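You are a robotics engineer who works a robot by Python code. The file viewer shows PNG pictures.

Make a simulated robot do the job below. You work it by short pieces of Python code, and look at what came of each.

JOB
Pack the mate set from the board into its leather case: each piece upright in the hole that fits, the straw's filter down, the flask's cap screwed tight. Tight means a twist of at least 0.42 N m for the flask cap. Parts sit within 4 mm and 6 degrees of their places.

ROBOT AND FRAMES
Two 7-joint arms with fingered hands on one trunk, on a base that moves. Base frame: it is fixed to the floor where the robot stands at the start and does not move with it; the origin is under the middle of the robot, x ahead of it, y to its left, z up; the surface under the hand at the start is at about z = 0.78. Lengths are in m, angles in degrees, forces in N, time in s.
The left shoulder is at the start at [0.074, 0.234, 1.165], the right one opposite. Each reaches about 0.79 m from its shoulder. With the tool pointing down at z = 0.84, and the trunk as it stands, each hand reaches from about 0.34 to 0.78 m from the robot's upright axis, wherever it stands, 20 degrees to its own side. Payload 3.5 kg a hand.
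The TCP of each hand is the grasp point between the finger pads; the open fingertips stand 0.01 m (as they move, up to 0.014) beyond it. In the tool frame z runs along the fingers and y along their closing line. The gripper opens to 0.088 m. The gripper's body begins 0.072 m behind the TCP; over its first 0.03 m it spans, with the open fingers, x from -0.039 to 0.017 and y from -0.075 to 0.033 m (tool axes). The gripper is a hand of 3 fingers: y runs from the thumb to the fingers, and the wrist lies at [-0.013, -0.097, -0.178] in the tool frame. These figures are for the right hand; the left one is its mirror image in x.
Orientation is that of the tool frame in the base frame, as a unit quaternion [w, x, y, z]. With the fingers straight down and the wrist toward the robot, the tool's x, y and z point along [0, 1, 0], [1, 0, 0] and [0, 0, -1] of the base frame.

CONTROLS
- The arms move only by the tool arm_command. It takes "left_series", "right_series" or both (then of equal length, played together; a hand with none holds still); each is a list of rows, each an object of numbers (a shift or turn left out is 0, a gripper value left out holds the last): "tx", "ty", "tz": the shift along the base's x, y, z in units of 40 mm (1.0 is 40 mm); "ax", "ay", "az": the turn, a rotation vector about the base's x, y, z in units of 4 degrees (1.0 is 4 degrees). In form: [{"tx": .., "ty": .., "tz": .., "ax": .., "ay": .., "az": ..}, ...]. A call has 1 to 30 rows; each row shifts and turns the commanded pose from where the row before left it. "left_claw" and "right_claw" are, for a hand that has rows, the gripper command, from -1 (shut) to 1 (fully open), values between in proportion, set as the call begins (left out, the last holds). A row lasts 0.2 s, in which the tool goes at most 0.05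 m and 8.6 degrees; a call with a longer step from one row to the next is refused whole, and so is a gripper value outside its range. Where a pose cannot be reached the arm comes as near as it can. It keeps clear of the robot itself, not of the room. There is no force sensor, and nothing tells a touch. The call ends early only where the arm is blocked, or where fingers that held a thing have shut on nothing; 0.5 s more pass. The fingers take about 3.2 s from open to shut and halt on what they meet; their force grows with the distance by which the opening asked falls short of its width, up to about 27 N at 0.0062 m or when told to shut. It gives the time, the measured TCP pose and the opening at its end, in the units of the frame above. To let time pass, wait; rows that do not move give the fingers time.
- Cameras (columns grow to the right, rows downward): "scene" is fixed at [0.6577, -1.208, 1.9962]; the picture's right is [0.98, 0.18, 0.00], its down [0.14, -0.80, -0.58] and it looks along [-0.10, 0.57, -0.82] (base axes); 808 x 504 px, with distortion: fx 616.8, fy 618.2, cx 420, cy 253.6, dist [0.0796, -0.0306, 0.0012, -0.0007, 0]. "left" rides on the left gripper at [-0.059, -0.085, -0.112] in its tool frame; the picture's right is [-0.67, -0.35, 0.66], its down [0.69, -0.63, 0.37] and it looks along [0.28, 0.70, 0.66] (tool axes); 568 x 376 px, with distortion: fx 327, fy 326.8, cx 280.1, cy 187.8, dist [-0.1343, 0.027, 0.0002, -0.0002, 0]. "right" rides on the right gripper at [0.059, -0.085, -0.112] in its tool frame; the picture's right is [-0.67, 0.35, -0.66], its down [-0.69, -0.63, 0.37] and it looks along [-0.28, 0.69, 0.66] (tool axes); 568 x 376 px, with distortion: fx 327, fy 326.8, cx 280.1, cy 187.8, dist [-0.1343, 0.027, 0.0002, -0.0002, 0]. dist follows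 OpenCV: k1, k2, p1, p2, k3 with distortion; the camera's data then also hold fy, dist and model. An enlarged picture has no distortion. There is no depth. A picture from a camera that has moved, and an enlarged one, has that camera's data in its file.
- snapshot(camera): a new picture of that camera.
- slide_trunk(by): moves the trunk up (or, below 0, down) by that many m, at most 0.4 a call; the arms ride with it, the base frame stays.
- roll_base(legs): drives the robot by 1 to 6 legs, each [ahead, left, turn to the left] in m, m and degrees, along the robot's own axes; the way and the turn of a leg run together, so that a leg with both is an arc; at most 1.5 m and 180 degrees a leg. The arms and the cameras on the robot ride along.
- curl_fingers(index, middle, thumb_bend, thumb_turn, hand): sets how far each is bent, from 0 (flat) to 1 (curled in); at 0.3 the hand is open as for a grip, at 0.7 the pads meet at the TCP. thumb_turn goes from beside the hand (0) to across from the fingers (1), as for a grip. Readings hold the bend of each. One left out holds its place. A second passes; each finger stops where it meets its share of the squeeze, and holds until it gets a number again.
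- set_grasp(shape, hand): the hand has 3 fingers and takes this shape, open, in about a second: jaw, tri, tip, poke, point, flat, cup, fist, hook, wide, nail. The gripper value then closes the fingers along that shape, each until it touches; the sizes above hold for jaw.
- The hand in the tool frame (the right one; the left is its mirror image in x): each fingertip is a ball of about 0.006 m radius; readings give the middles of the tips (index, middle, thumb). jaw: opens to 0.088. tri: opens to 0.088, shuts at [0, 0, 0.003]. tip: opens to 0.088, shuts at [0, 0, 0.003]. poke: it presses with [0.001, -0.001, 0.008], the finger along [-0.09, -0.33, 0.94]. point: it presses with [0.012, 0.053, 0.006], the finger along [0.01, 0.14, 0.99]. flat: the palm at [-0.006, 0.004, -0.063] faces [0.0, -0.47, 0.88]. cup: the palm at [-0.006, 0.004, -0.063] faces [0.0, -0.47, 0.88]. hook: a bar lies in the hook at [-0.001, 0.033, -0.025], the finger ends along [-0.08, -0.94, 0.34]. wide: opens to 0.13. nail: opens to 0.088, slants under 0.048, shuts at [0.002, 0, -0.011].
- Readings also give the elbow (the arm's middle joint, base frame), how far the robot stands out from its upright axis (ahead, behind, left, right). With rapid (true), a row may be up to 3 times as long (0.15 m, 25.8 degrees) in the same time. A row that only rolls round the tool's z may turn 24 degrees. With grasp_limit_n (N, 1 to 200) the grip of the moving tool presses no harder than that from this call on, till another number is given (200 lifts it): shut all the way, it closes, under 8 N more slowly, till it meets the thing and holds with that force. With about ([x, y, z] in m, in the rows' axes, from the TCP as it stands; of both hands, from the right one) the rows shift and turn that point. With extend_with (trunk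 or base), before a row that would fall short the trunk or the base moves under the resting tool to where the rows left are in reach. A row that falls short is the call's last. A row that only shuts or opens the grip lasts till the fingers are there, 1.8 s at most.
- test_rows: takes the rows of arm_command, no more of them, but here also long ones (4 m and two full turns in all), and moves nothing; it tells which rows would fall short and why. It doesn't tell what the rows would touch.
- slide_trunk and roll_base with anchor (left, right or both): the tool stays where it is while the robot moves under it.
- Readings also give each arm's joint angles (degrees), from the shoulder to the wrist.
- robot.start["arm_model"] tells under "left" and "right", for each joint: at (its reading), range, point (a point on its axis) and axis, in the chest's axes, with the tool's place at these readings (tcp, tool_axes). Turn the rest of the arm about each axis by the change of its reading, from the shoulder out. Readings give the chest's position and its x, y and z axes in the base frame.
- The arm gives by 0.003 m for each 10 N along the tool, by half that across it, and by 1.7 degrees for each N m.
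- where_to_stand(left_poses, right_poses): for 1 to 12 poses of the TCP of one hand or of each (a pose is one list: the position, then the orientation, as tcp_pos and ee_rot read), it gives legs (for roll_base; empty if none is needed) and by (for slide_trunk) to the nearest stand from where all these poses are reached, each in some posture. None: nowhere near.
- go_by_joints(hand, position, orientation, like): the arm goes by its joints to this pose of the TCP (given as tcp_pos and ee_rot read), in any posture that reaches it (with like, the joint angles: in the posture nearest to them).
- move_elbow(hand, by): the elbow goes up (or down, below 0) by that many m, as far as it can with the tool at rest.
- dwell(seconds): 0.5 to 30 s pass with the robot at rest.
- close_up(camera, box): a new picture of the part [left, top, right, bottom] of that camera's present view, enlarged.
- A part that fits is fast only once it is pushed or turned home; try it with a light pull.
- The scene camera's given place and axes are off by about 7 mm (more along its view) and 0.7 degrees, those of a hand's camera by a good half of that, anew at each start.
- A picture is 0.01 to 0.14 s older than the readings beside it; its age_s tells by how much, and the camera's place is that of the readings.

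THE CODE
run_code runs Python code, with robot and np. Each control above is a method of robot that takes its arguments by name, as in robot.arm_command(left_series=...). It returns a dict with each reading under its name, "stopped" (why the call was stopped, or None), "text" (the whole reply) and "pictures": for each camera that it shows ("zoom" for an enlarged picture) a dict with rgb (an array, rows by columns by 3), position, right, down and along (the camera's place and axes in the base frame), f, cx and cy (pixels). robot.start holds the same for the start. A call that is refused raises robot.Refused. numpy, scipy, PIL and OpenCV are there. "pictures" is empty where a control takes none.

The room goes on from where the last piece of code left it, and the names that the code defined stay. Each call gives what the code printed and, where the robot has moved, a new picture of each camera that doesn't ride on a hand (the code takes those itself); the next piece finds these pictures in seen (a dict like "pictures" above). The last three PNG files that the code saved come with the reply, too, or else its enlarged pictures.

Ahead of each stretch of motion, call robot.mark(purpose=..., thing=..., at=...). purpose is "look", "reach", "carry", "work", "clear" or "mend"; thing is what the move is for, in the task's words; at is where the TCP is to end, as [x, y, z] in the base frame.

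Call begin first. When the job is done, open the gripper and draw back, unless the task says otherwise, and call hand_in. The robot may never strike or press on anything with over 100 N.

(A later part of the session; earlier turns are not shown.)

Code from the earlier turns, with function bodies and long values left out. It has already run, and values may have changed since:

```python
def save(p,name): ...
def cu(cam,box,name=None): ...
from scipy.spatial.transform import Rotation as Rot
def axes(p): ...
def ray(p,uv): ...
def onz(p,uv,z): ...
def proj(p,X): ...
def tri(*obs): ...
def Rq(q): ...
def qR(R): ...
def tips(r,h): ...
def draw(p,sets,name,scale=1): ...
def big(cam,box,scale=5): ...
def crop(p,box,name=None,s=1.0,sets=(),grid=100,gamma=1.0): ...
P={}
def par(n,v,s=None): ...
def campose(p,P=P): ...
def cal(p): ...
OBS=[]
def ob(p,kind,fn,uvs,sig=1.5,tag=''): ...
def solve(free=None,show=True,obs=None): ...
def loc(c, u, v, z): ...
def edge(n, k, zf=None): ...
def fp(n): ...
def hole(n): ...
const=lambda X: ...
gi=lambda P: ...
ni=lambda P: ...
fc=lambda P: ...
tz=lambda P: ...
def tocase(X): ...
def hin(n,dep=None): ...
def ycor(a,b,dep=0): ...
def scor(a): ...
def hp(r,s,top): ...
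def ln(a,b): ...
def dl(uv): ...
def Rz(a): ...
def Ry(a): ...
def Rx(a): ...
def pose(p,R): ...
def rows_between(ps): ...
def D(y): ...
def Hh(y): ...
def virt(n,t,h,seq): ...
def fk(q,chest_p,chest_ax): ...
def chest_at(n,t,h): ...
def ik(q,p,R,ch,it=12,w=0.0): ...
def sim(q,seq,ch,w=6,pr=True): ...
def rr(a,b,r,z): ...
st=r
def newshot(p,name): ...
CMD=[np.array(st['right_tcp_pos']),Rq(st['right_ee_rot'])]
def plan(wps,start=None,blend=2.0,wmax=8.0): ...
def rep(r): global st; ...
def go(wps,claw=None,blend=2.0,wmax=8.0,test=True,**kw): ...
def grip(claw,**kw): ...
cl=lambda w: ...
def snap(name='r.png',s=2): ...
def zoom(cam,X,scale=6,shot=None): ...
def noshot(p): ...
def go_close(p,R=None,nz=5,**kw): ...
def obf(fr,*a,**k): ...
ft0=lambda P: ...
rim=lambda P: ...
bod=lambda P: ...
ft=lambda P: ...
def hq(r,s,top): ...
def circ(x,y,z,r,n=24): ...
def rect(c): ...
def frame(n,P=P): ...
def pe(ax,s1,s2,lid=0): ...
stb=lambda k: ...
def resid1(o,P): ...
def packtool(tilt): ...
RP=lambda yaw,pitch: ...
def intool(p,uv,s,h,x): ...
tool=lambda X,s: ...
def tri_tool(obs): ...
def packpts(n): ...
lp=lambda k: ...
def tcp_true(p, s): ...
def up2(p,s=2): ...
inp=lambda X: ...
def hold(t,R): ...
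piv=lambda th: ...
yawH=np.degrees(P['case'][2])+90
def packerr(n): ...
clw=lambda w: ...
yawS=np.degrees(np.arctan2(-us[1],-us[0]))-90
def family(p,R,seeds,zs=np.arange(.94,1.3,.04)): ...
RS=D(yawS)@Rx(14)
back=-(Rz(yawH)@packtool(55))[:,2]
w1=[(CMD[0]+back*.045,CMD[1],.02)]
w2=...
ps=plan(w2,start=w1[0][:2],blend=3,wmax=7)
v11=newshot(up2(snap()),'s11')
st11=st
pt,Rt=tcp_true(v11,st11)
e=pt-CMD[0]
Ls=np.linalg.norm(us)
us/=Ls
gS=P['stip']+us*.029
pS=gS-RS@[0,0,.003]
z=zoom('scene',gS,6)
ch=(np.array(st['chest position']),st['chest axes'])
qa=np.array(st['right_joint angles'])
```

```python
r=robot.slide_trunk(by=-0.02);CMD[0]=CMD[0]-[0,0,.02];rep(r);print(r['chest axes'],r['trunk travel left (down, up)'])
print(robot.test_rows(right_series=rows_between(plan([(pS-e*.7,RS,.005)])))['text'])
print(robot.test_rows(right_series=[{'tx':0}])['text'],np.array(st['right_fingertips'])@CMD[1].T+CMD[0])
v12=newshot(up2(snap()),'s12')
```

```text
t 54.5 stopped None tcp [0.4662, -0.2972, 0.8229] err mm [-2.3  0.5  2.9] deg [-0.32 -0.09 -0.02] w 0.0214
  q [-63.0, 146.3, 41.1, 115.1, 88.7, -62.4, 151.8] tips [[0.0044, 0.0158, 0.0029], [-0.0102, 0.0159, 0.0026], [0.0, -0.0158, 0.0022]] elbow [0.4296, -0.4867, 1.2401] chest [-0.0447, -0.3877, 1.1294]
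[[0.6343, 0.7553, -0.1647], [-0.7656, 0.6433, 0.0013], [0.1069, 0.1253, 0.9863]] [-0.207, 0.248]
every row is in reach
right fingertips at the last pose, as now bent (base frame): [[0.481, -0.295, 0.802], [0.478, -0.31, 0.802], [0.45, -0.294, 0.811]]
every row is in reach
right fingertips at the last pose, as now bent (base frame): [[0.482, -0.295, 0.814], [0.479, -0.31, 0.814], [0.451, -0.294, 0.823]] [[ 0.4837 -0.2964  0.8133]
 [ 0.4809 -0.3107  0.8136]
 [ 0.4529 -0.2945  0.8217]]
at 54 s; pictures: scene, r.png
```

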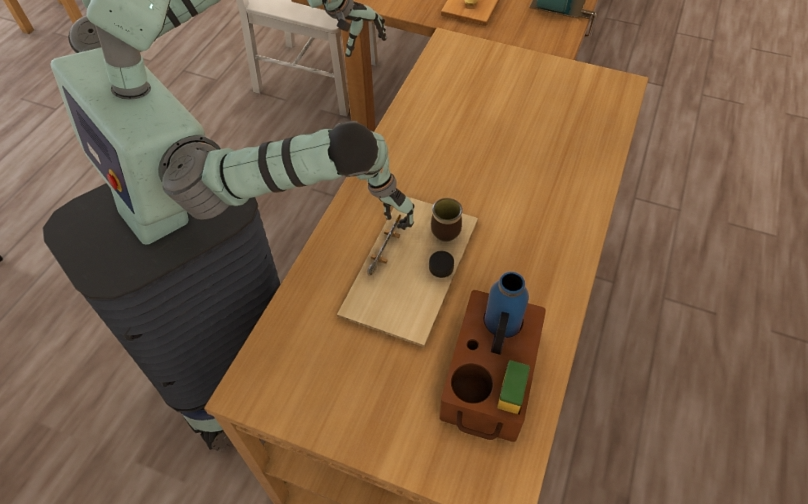

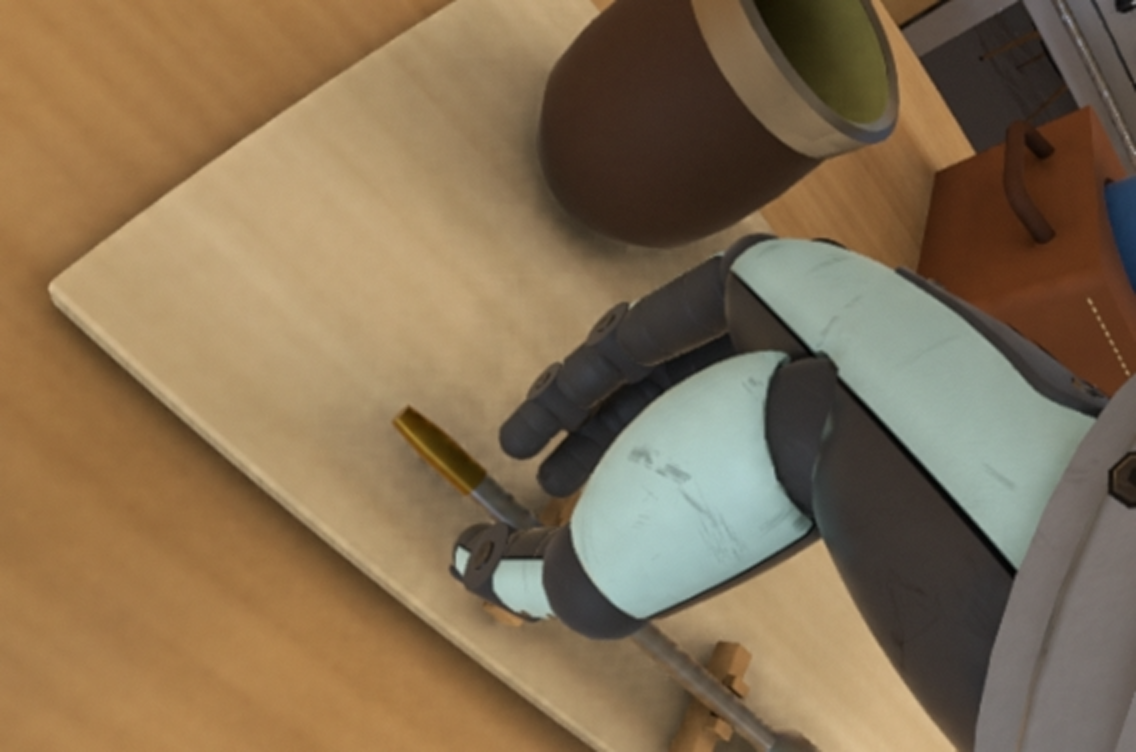

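```python
def sync():
    a=[]
    for d in(-.0004,0,.0004):
        t=robot.test_rows(right_series=[dict(tx=d/.04,ty=d/.04,tz=d/.04)])
        a.append(np.mean(t['right fingertips at the last pose, as now bent (base frame)'],0)-d-CMD[1]@np.mean(st['right_fingertips'],0))
    print('sync',np.mean(a,0)-CMD[0]);CMD[0]=np.mean(a,0)
sync();n0=len(OBS)
ob(v12,'pt',fp('stip'),(401,413),1.5,'stip');ob(v12,'pt',fp('sgold'),(477,484),1.5,'sg');ob(v12,'tube',stb(0),[(486,473),(467,496),(778,732),(752,749)],1.5,'st')
ob(v12,'line',edge('board','l'),[(52,281),(452,2)],1.5,'bl');ob(v12,'line',edge('board','f'),[(592,2),(759,211)],1.5,'bf');ob(v12,'circ',gi,[(888,85),(862,123),(765,20),(810,88)],1.5,'gi');ob(v12,'line',edge('table','f'),[(882,3),(974,152)],1.5,'tf')
solve(free=['s12'],obs=OBS[n0:]);pt,Rt=tcp_true(v12,st);e=pt-CMD[0];print('true-cmd',e,'straw in tool',(gS-pt)@Rt)
go([(pS-e,RS,.005)],blend=1)
v13=newshot(up2(snap()),'s13');z=zoom('scene',gS,6);draw(cal(z),[tips(st,'right'),[gS]],'a.png',1.5)
```

```text
sync [-0.0015  0.0011  0.0011]
cost 5.393324221395927 32
s12 [-0.0004 -0.0004  0.0007 -0.0001 -0.0004  0.0001] +- [0.0003 0.0003 0.0003 0.0014 0.0013 0.0014]
true-cmd [-0.0003 -0.0003  0.001 ] straw in tool [-0.001   0.0047  0.0138]
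4 rows
t 55.5 stopped None tcp [0.4686, -0.2988, 0.8105] err mm [-0.1 -0.7  1. ] deg [-0.02  0.29  0.02] w 0.0214
  q [-66.4, 146.3, 42.7, 113.7, 86.5, -61.7, 152.0] tips [[0.0044, 0.0158, 0.0029], [-0.0102, 0.0159, 0.0026], [0.0, -0.0158, 0.0022]] elbow [0.4343, -0.4849, 1.23] chest [-0.0449, -0.3879, 1.1303]
{"right joints allow a turn about the tool's z of": [0.0, -70.0]}
at 55 s; pictures: scene, r.png, a.png
```

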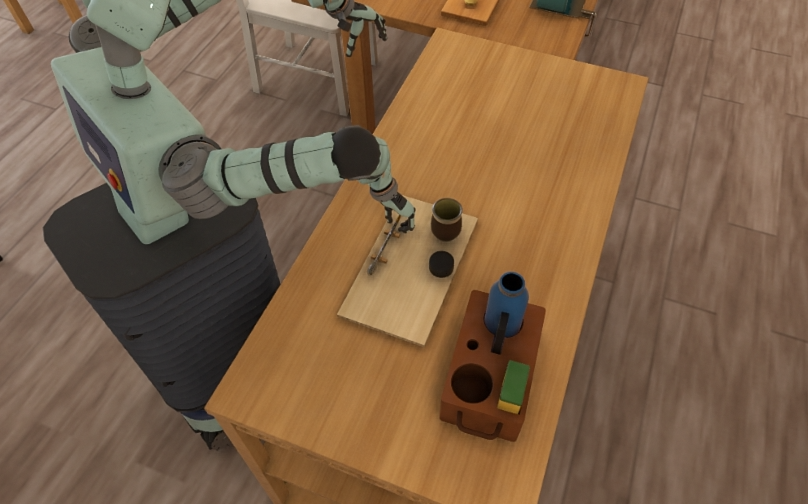

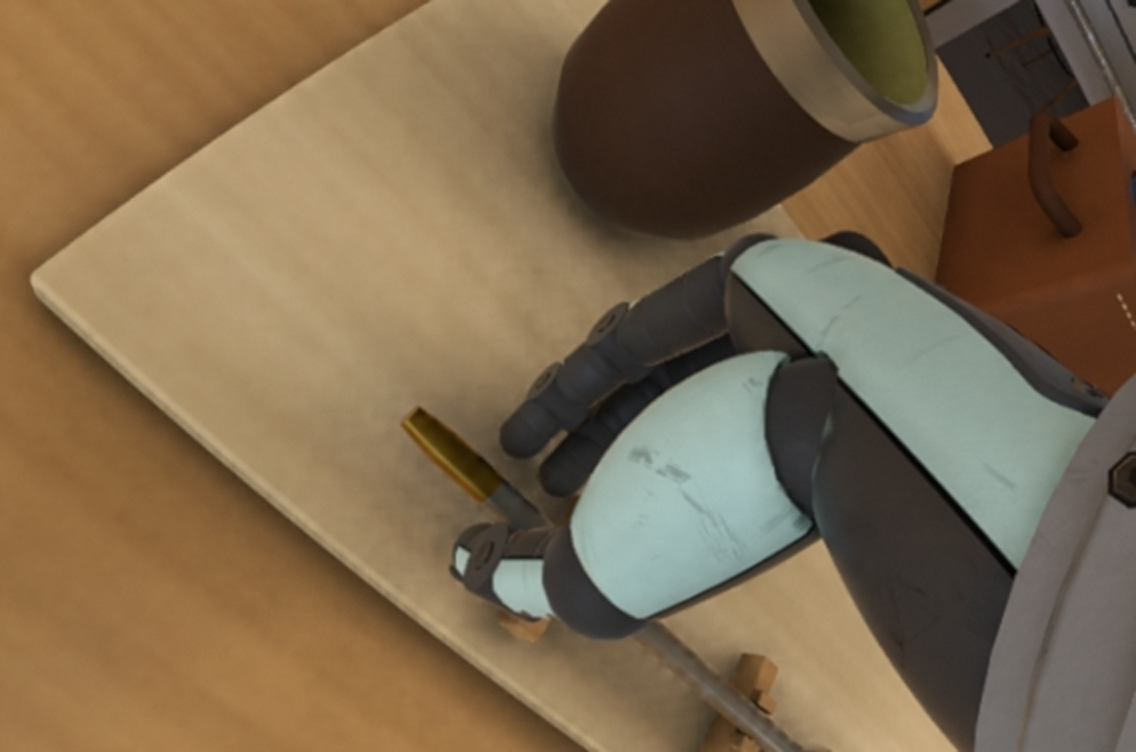

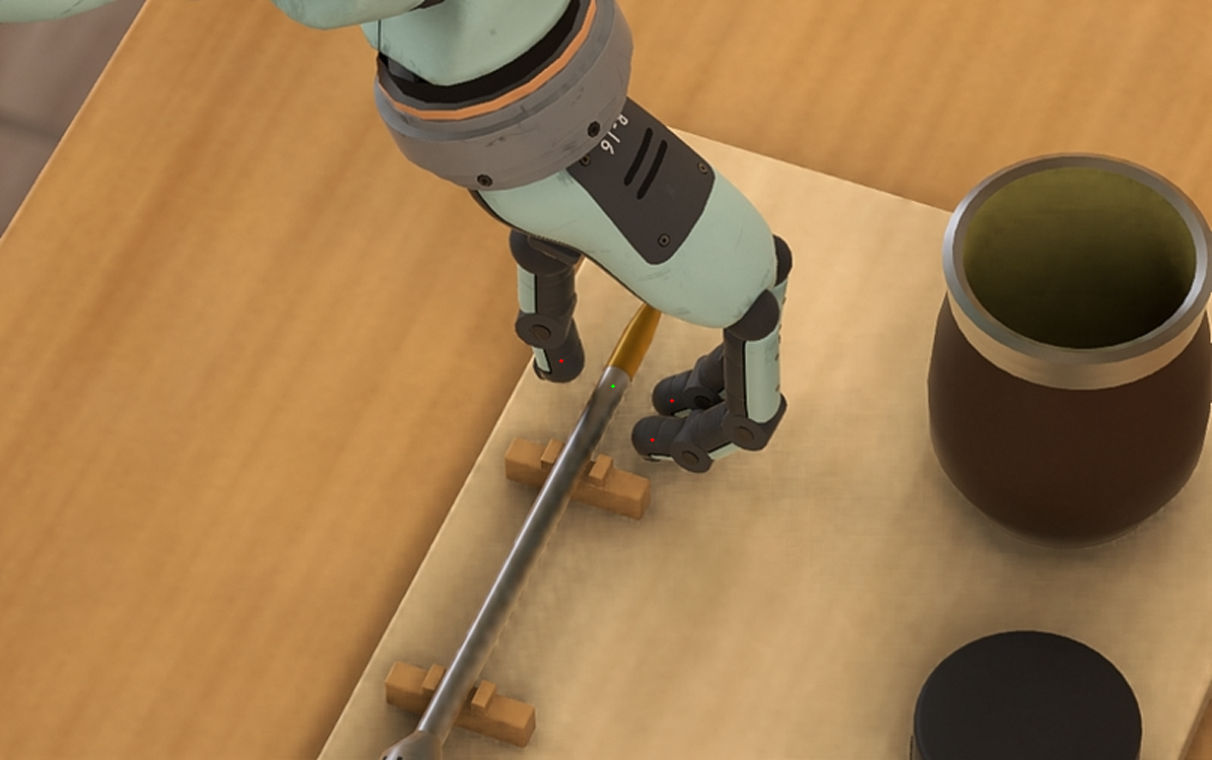

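```python
grip(-1,grasp_limit_n=10);print(st['right_bend'])
def pinchview():
    z=zoom('right',CMD[0],3);crop(z,[0,0,568,376],'r.png',1.8,gamma=.65)
    z=zoom('scene',CMD[0]+CMD[1]@[-.05,0,0],6);crop(z,[150,0,660,504],'a.png',2,gamma=.75)
pinchview()
```

```text
t 57.3 stopped None tcp [0.4689, -0.2988, 0.811] err mm [ 0.2 -0.7  1.5] deg [-0.02  0.29  0.02] w 0.0027
  q [-66.3, 146.2, 42.7, 113.7, 86.6, -61.7, 151.9] tips [[0.0053, 0.0058, 0.0025], [-0.009, 0.0059, 0.0037], [0.0002, -0.0088, 0.0012]] elbow [0.4341, -0.4868, 1.2304] chest [-0.0447, -0.3879, 1.1303]
{"right joints allow a turn about the tool's z of": [0.0, -70.0]}
[0.7, 0.7, 0.67, 1.0]
at 57 s; pictures: scene, r.png, a.png
```

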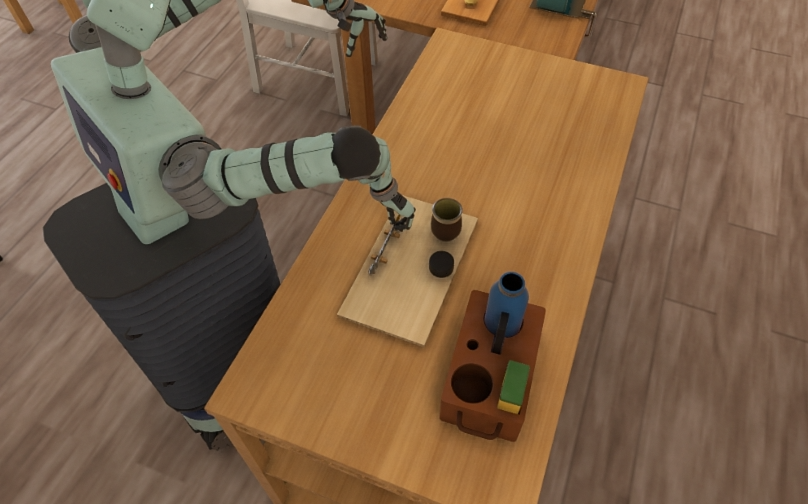

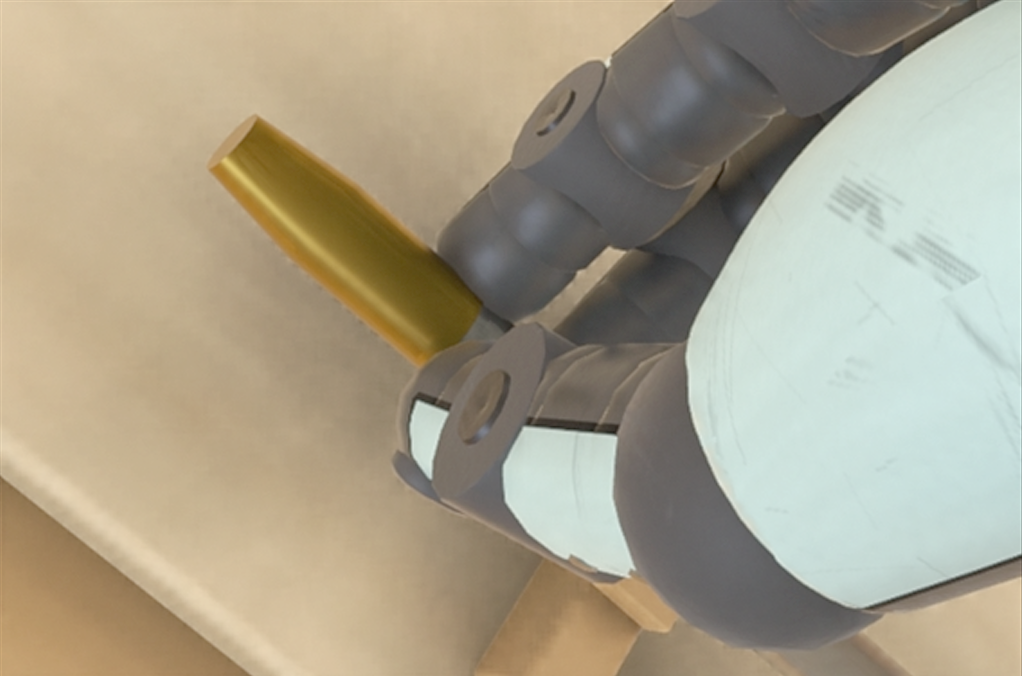

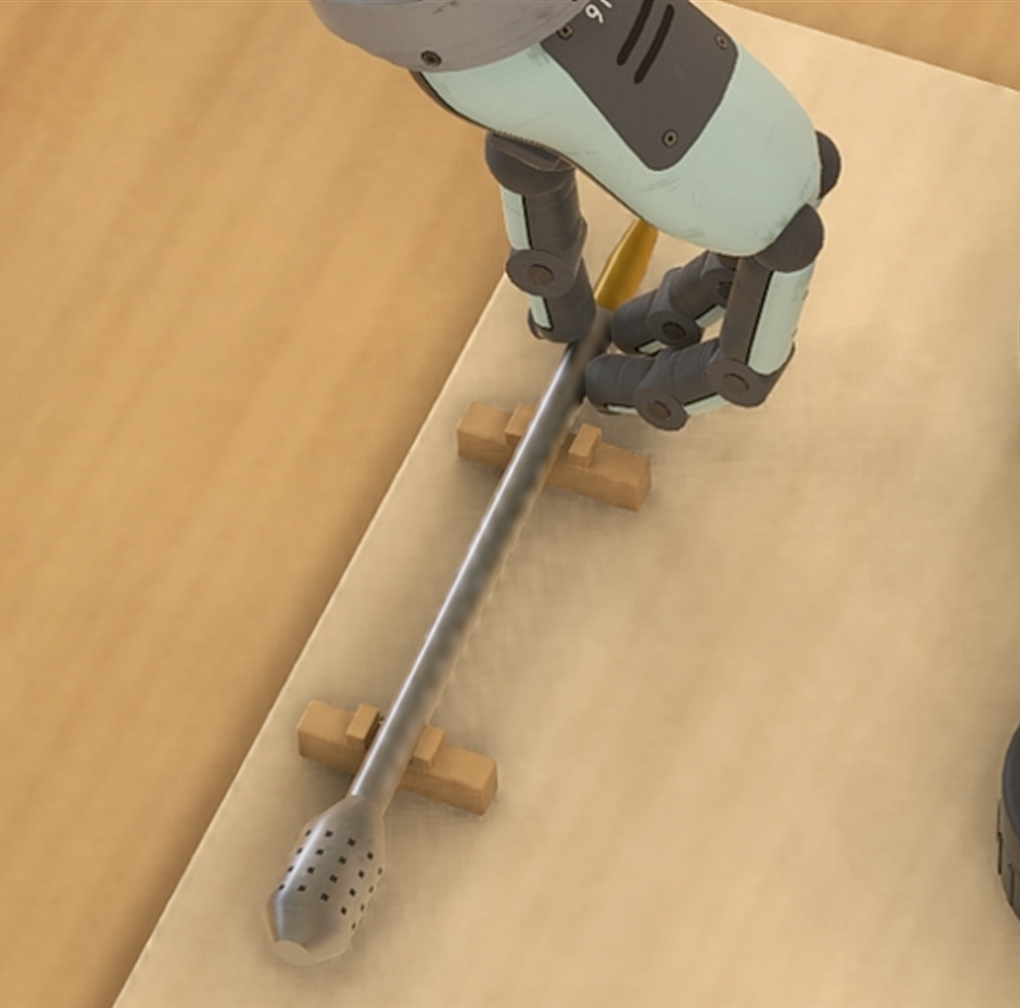

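```python
za=crop(zoom('right',CMD[0],3),[0,0,568,376],None,1.8);zb=crop(zoom('scene',CMD[0]+CMD[1]@[-.05,0,0],6),[150,0,660,504],None,2)
v14=newshot(up2(snap()),'s14');n0=len(OBS)
ob(v13,'pt',fp('stip'),(411,416),1.5,'stip');ob(v13,'pt',fp('sgold'),(490,492),1.5,'sg');ob(v13,'line',edge('board','l'),[(33,273),(428,2)],1.5,'bl');ob(v13,'circ',gi,[(926,70),(903,105),(818,20)],1.5,'gi')
solve(free=['s13'],obs=OBS[n0:]);del OBS[n0:]
pt,Rt=tcp_true(v13,dict(right_tcp_pos=[0.4686,-0.2988,0.8105],right_ee_rot=st['right_ee_rot']));print('before',(gS-pt)@Rt)
za['shot']='s13'
X,er=tri((cal(za),(448,337)),(cal(zb),(608,304)));print(X,er,(X-pt)@Rt,X-P['sgold'])
draw(cal(zb),[[P['stip']+us*s for s in np.linspace(0,Ls,12)],[P['sgold']]],'a.png')
```

```text
cost 4.589214159161465 23
s13 [ 0.001  -0.0006  0.0006  0.0003  0.0014 -0.0003] +- [0.0003 0.0003 0.0003 0.0016 0.0015 0.0015]
before [ 0.001  -0.0015  0.0036]
[ 0.4674 -0.2927  0.8097] [0.0009, 0.0009] [ 0.0063 -0.0035  0.0019] [-0.0012  0.0015  0.0013]
at 57 s; pictures: r.png, a.png
```

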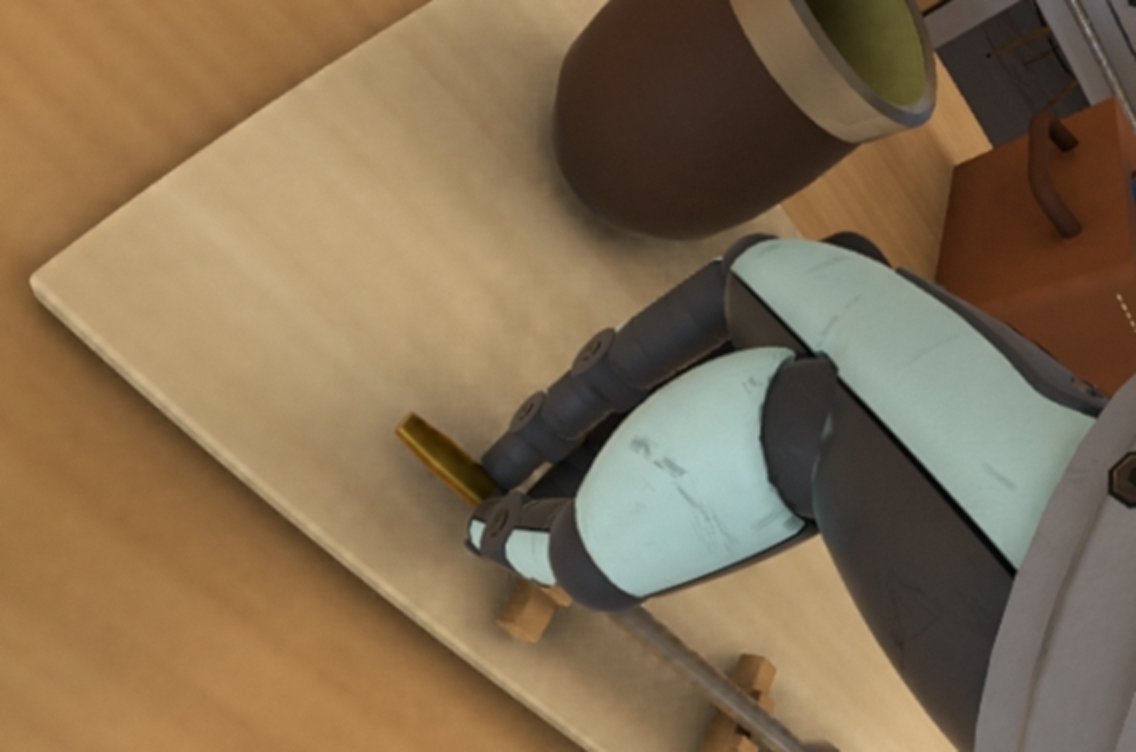

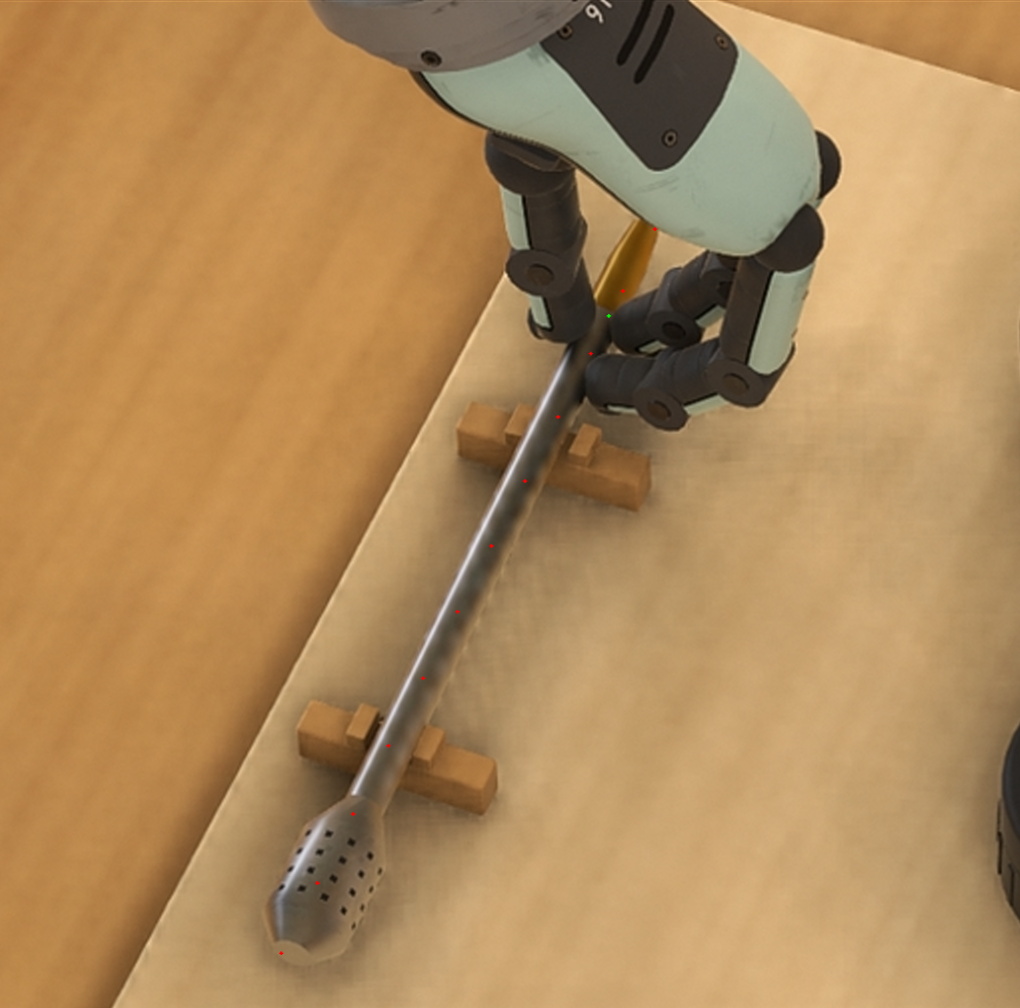

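```python
robot.mark(purpose='carry',thing='straw',at=[float(P['hS'][0]),float(P['hS'][1]),.953])
axS=D(yawS)[:,1]
go([(CMD[0]+[0,0,.012],Rot.from_rotvec(axS*np.radians(2)).as_matrix()@CMD[1],.008),(CMD[0]+[0,-.004,.04],Rot.from_rotvec(axS*np.radians(9)).as_matrix()@CMD[1],.012)],blend=1.5)
snap();z=zoom('scene',CMD[0]+CMD[1]@[-.06,0,0],6);draw(cal(z),[[np.array(st['right_tcp_pos'])+CMD[1]@[-s,-.002,.003] for s in np.linspace(0,.162,8)]],'a.png',1.5);print(st['right_bend'])
```

```text
6 rows
t 59.2 stopped stopped in row 6 (right hand): the held thing left the tool; the commanded pose is now the measured one tcp [0.4689, -0.3012, 0.8493] err mm [ 0.2  0.9 -0.2] deg [-0.09 -0.12  0.1 ] w 0.0003
  q [-58.1, 137.0, 39.0, 122.8, 77.9, -60.3, 156.9] tips [[0.0048, 0.0026, 0.0031], [-0.0089, 0.0022, 0.0027], [-0.0006, -0.0047, 0.0013]] elbow [0.4281, -0.5375, 1.2508] chest [-0.0449, -0.3881, 1.1301]
{"right joints allow a turn about the tool's z of": [40.0, -70.0], 'stopped in row 6 (right hand)': 'the held thing left the tool; the commanded pose is now the measured one'}
[0.71, 0.71, 0.68, 1.0]
at 59 s; pictures: scene, r.png, a.png
```

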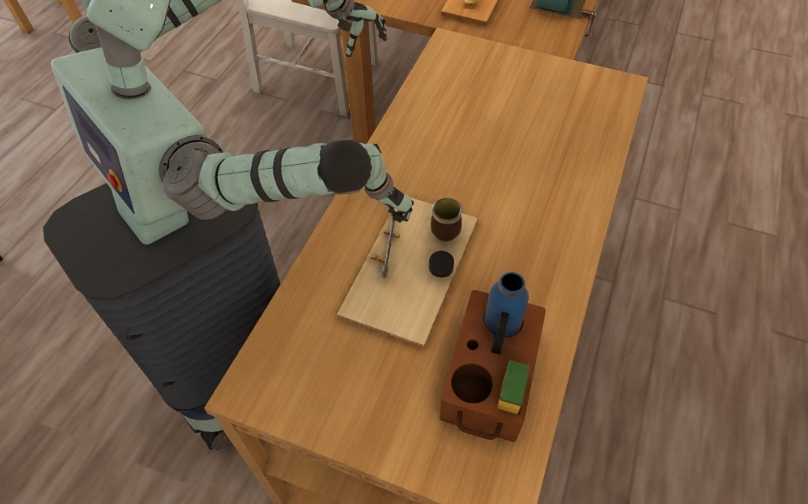

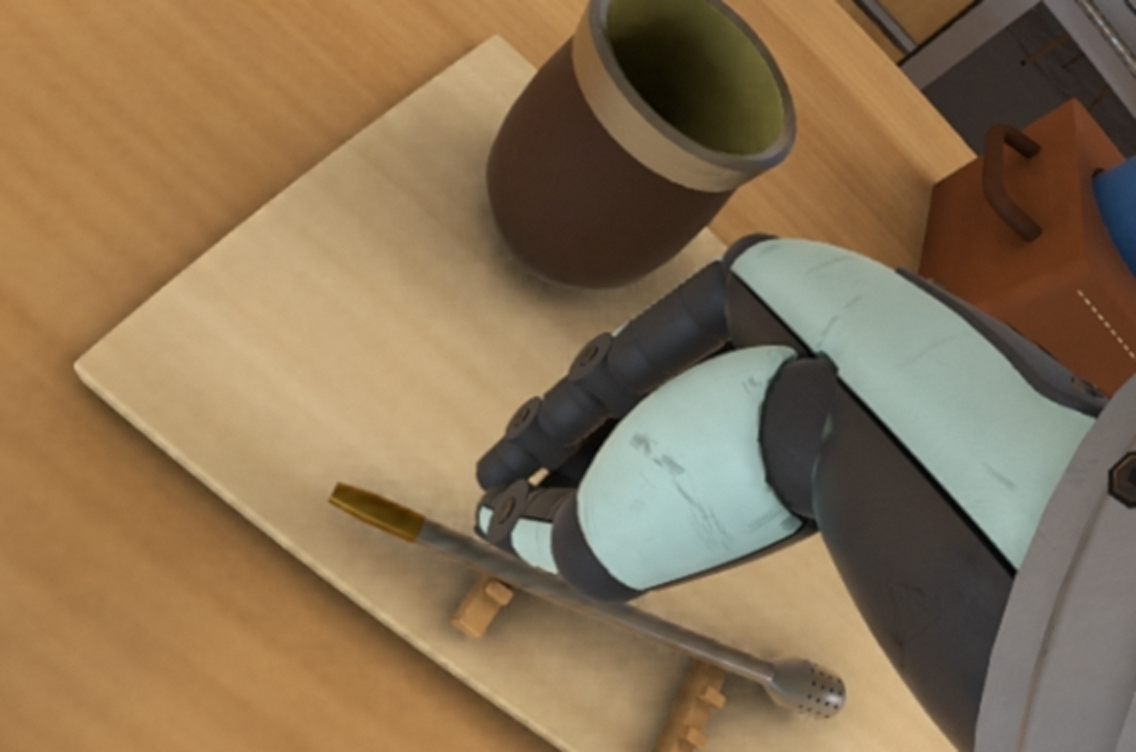

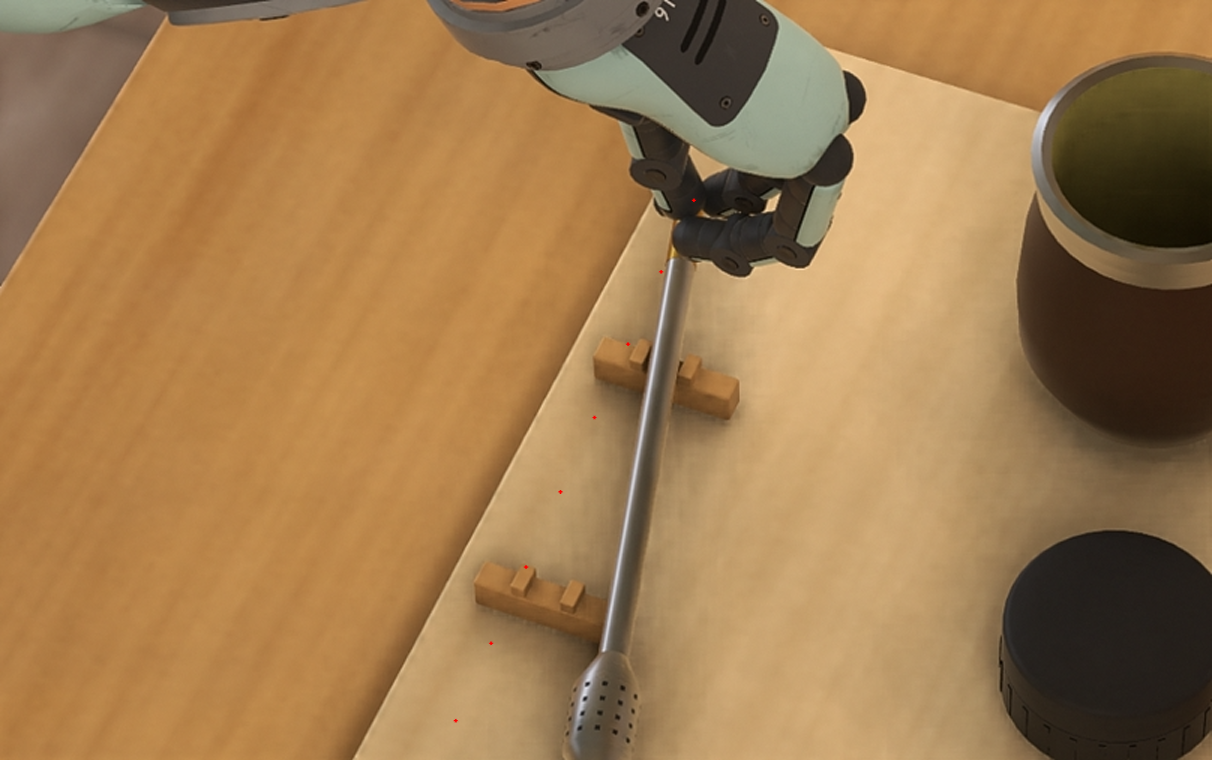

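```python
CMD[1]=Rq(st['right_ee_rot']);sync();st15=st
B15=newshot(big('right',[20,0,450,376],2.5),'s15');v15=crop(B15,[0,0,B15['rgb'].shape[1],B15['rgb'].shape[0]],'a.png',1.0,gamma=.8)
w15=crop(zoom('scene',[.47,-.37,.805],6),[150,0,660,504],'b.png',2.2,gamma=.8)
```

```text
sync [-0.0001  0.0004 -0.0003]
at 59 s; pictures: scene, a.png, b.png
```

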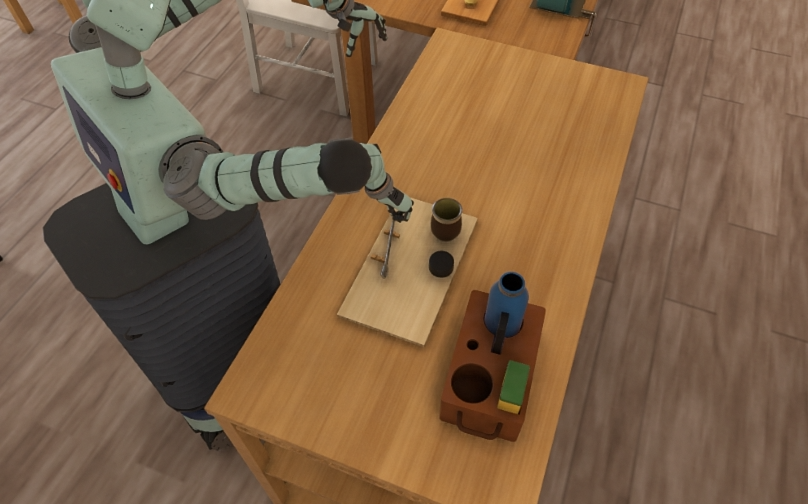

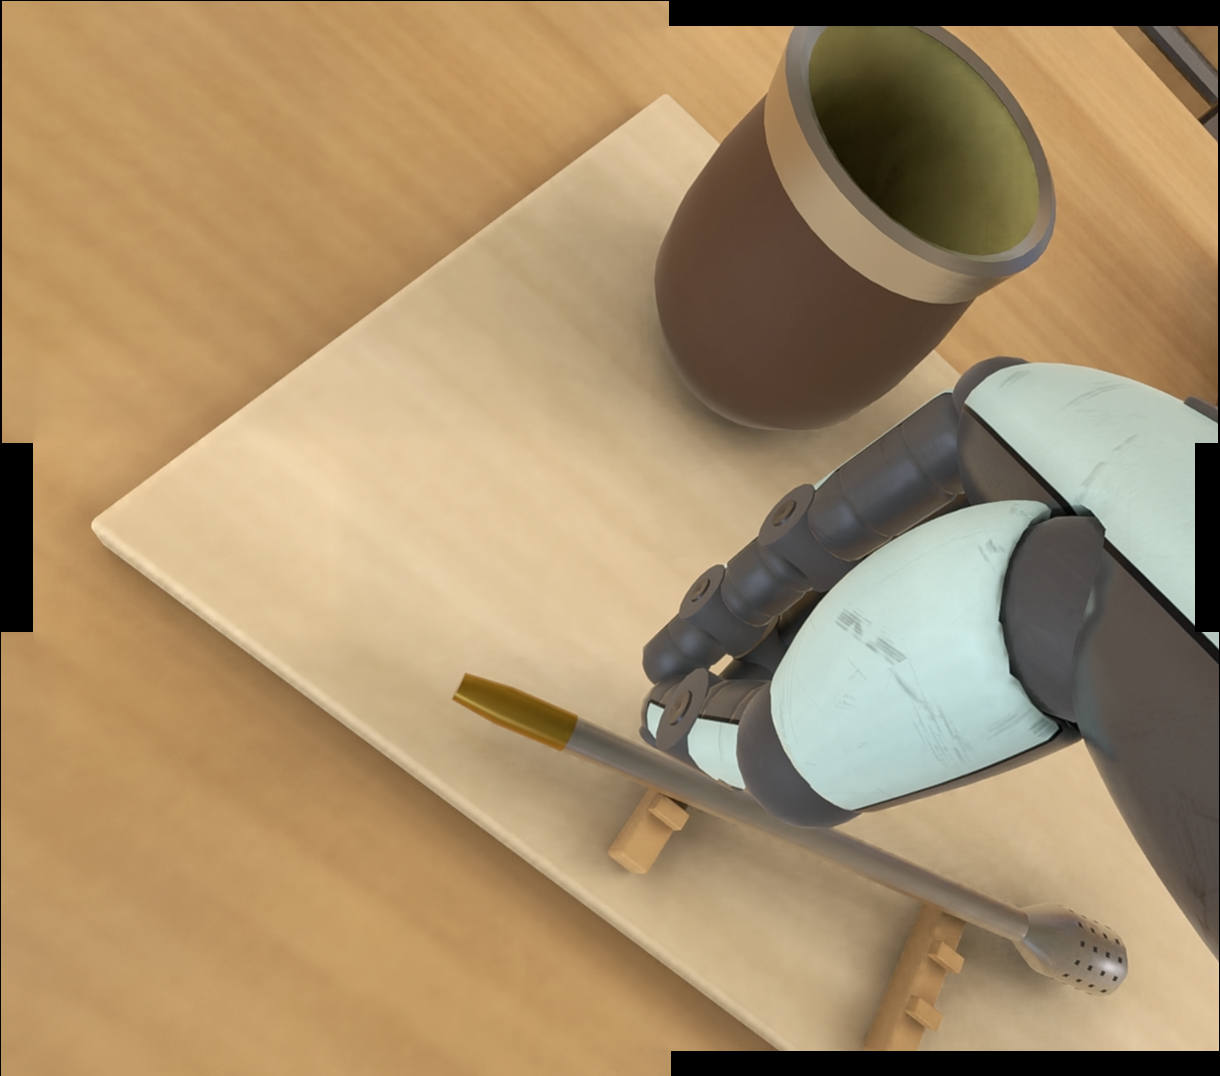

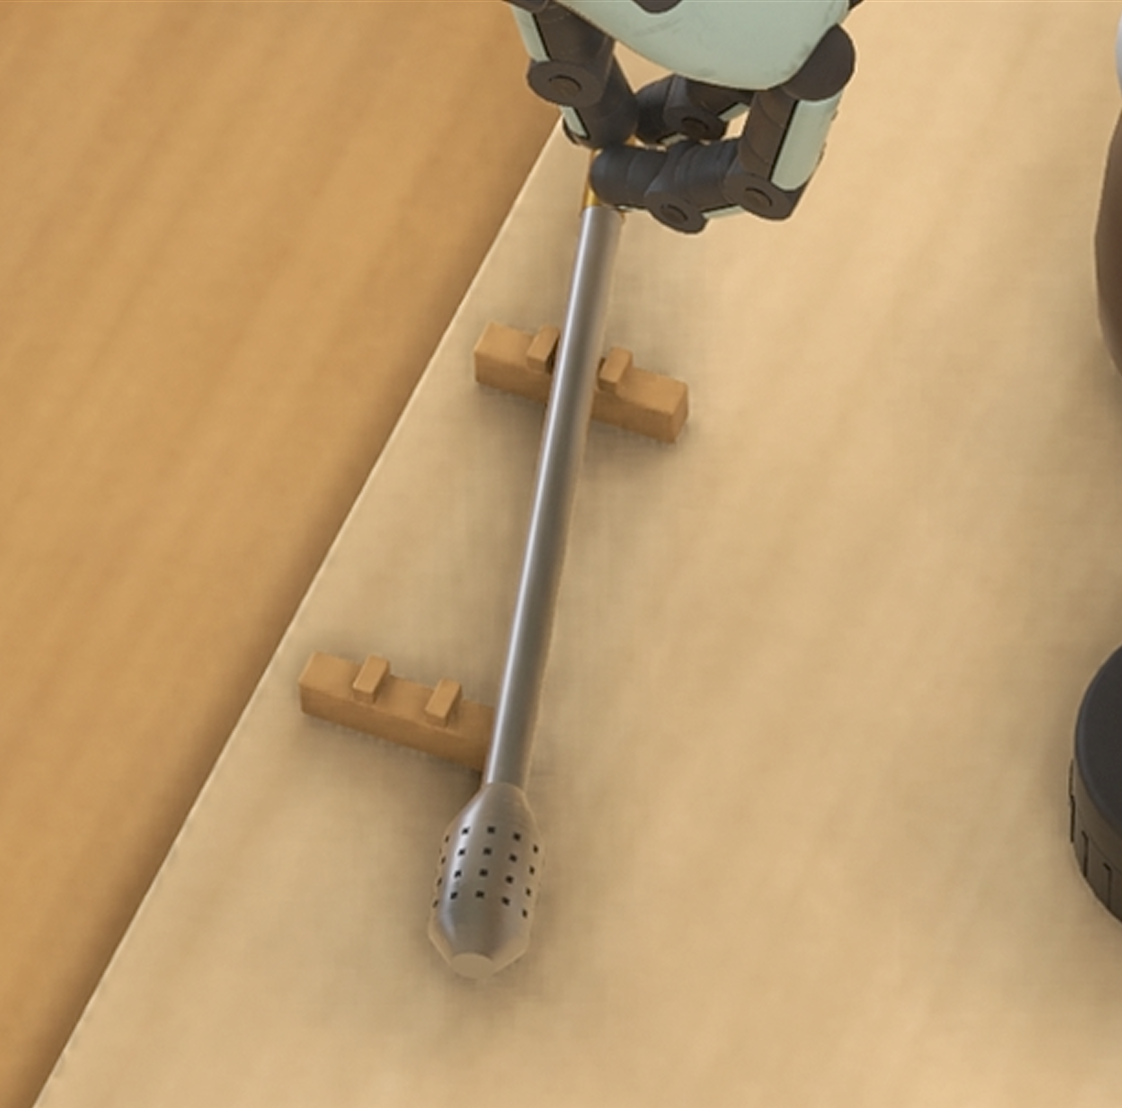

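```python
LS=.1905
def sp(n,s):  # straw point: params tip xyz, end xyz
    return lambda P:P[n][:3]+(P[n][3:]-P[n][:3])/np.linalg.norm(P[n][3:]-P[n][:3])*s
def stube(n,k=0): return lambda P:(P[n][:3],P[n][3:],P['sr'][k])
n0=len(OBS);par('t15',[.457,-.27,.807,.475,-.46,.807],[1,1,1,.05,.05,.05])
ob(v15,'pt',sp('t15',0),(458,686),2);ob(v15,'pt',sp('t15',.025),(570,734),2);ob(v15,'tube',stube('t15'),[(1026,912),(1013,943),(580,719),(567,749)],2)
ob(w15,'pt',sp('t15',LS),(472,965),3);ob(w15,'tube',stube('t15'),[(582,212),(623,219),(483,783),(525,788)],2)
ob(v15,'line',edge('board','l'),[(94,520),(662,95)],2);ob(v15,'line',edge('board','f'),[(670,96),(718,140),(933,350)],2);ob(v15,'circ',gi,[(808,70),(1040,200),(985,255),(880,200),(980,80)],2);ob(v15,'line',edge('table','f'),[(1114,27),(1217,142)],2)
solve(free=['t15','s15'],obs=OBS[n0:]);del OBS[n0:]
us=sp('t15',1)(P)-sp('t15',0)(P);print(us,sp('t15',LS)(P));pt,Rt=tcp_true(v15,st15);e=pt-CMD[0];print(e)
def strawR(us,roll):
    x=-us;y=np.cross([0,0,-1],x);y/=np.linalg.norm(y);return np.array([x,y,np.cross(x,y)]).T@Rx(roll)
gS=sp('t15',.105)(P)
print('rest2 near edge s',(onz(cal(w15),(495,705),.803)-P['t15'][:3])@us)
for ro in(0,7,14):
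    R=strawR(us,ro);p=gS-R@[0,0,.002]-e;print(ro,robot.test_rows(right_series=rows_between(plan([(p+[0,0,.03],R,.02),(p,R,.008)])))['text'].split('\n')[0][:150])
```

```text
cost 6.177105156145905 53
s15 [ 0.     -0.0002  0.0006  0.0001  0.0002 -0.0005] +- [0.0004 0.0004 0.0005 0.0014 0.0014 0.0015]
t15 [ 0.4596 -0.2681  0.8103  0.4688 -0.4603  0.8069] +- [0.0003 0.0005 0.0017 0.0024 0.0499 0.0014]
[ 0.0478 -0.9987 -0.0178] [ 0.4687 -0.4583  0.8069]
[ 0.0007  0.0004 -0.0003]
rest2 near edge s 0.13271729371532476
0 every row is in reach
7 every row is in reach
14 every row is in reach
at 59 s; pictures: scene
```

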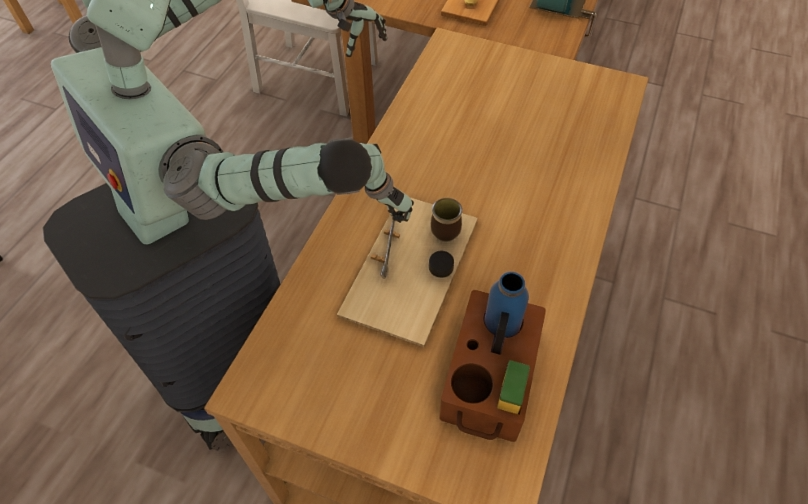

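```python
P['t15'][2]=.808;P['t15'][5]=.8068;us=sp('t15',1)(P)-sp('t15',0)(P);gS=sp('t15',.108)(P)
RS=strawR(us,4);pS=gS-RS@[0,0,.002]-e
robot.mark(purpose='mend',thing='straw',at=pS.tolist())
go([(pS+[0,0,.028],RS,.016),(pS,RS,.008)],claw=clw(.019))
v16=newshot(up2(snap()),'s16');w16=crop(zoom('scene',[.47,-.37,.805],6),[150,0,660,504],None,2.2,gamma=.8);draw(cal(w16),[tips(st,'right'),[sp('t15',s)(P) for s in np.linspace(0,LS,9)]],'b.png')
```

```text
11 rows
t 61.7 stopped None tcp [0.4633, -0.3758, 0.8113] err mm [-0.9  0.6  1.7] deg [0.06 0.05 0.08] w 0.0171
  q [-62.7, 135.5, 29.3, 130.7, 54.7, -67.3, 161.8] tips [[0.0048, 0.0149, 0.0041], [-0.0089, 0.015, 0.003], [-0.0001, -0.0157, 0.0026]] elbow [0.4353, -0.549, 1.2316] chest [-0.0452, -0.3883, 1.1307]
{"right joints allow a turn about the tool's z of": [10.0, -150.0]}
at 62 s; pictures: scene, r.png, b.png
```

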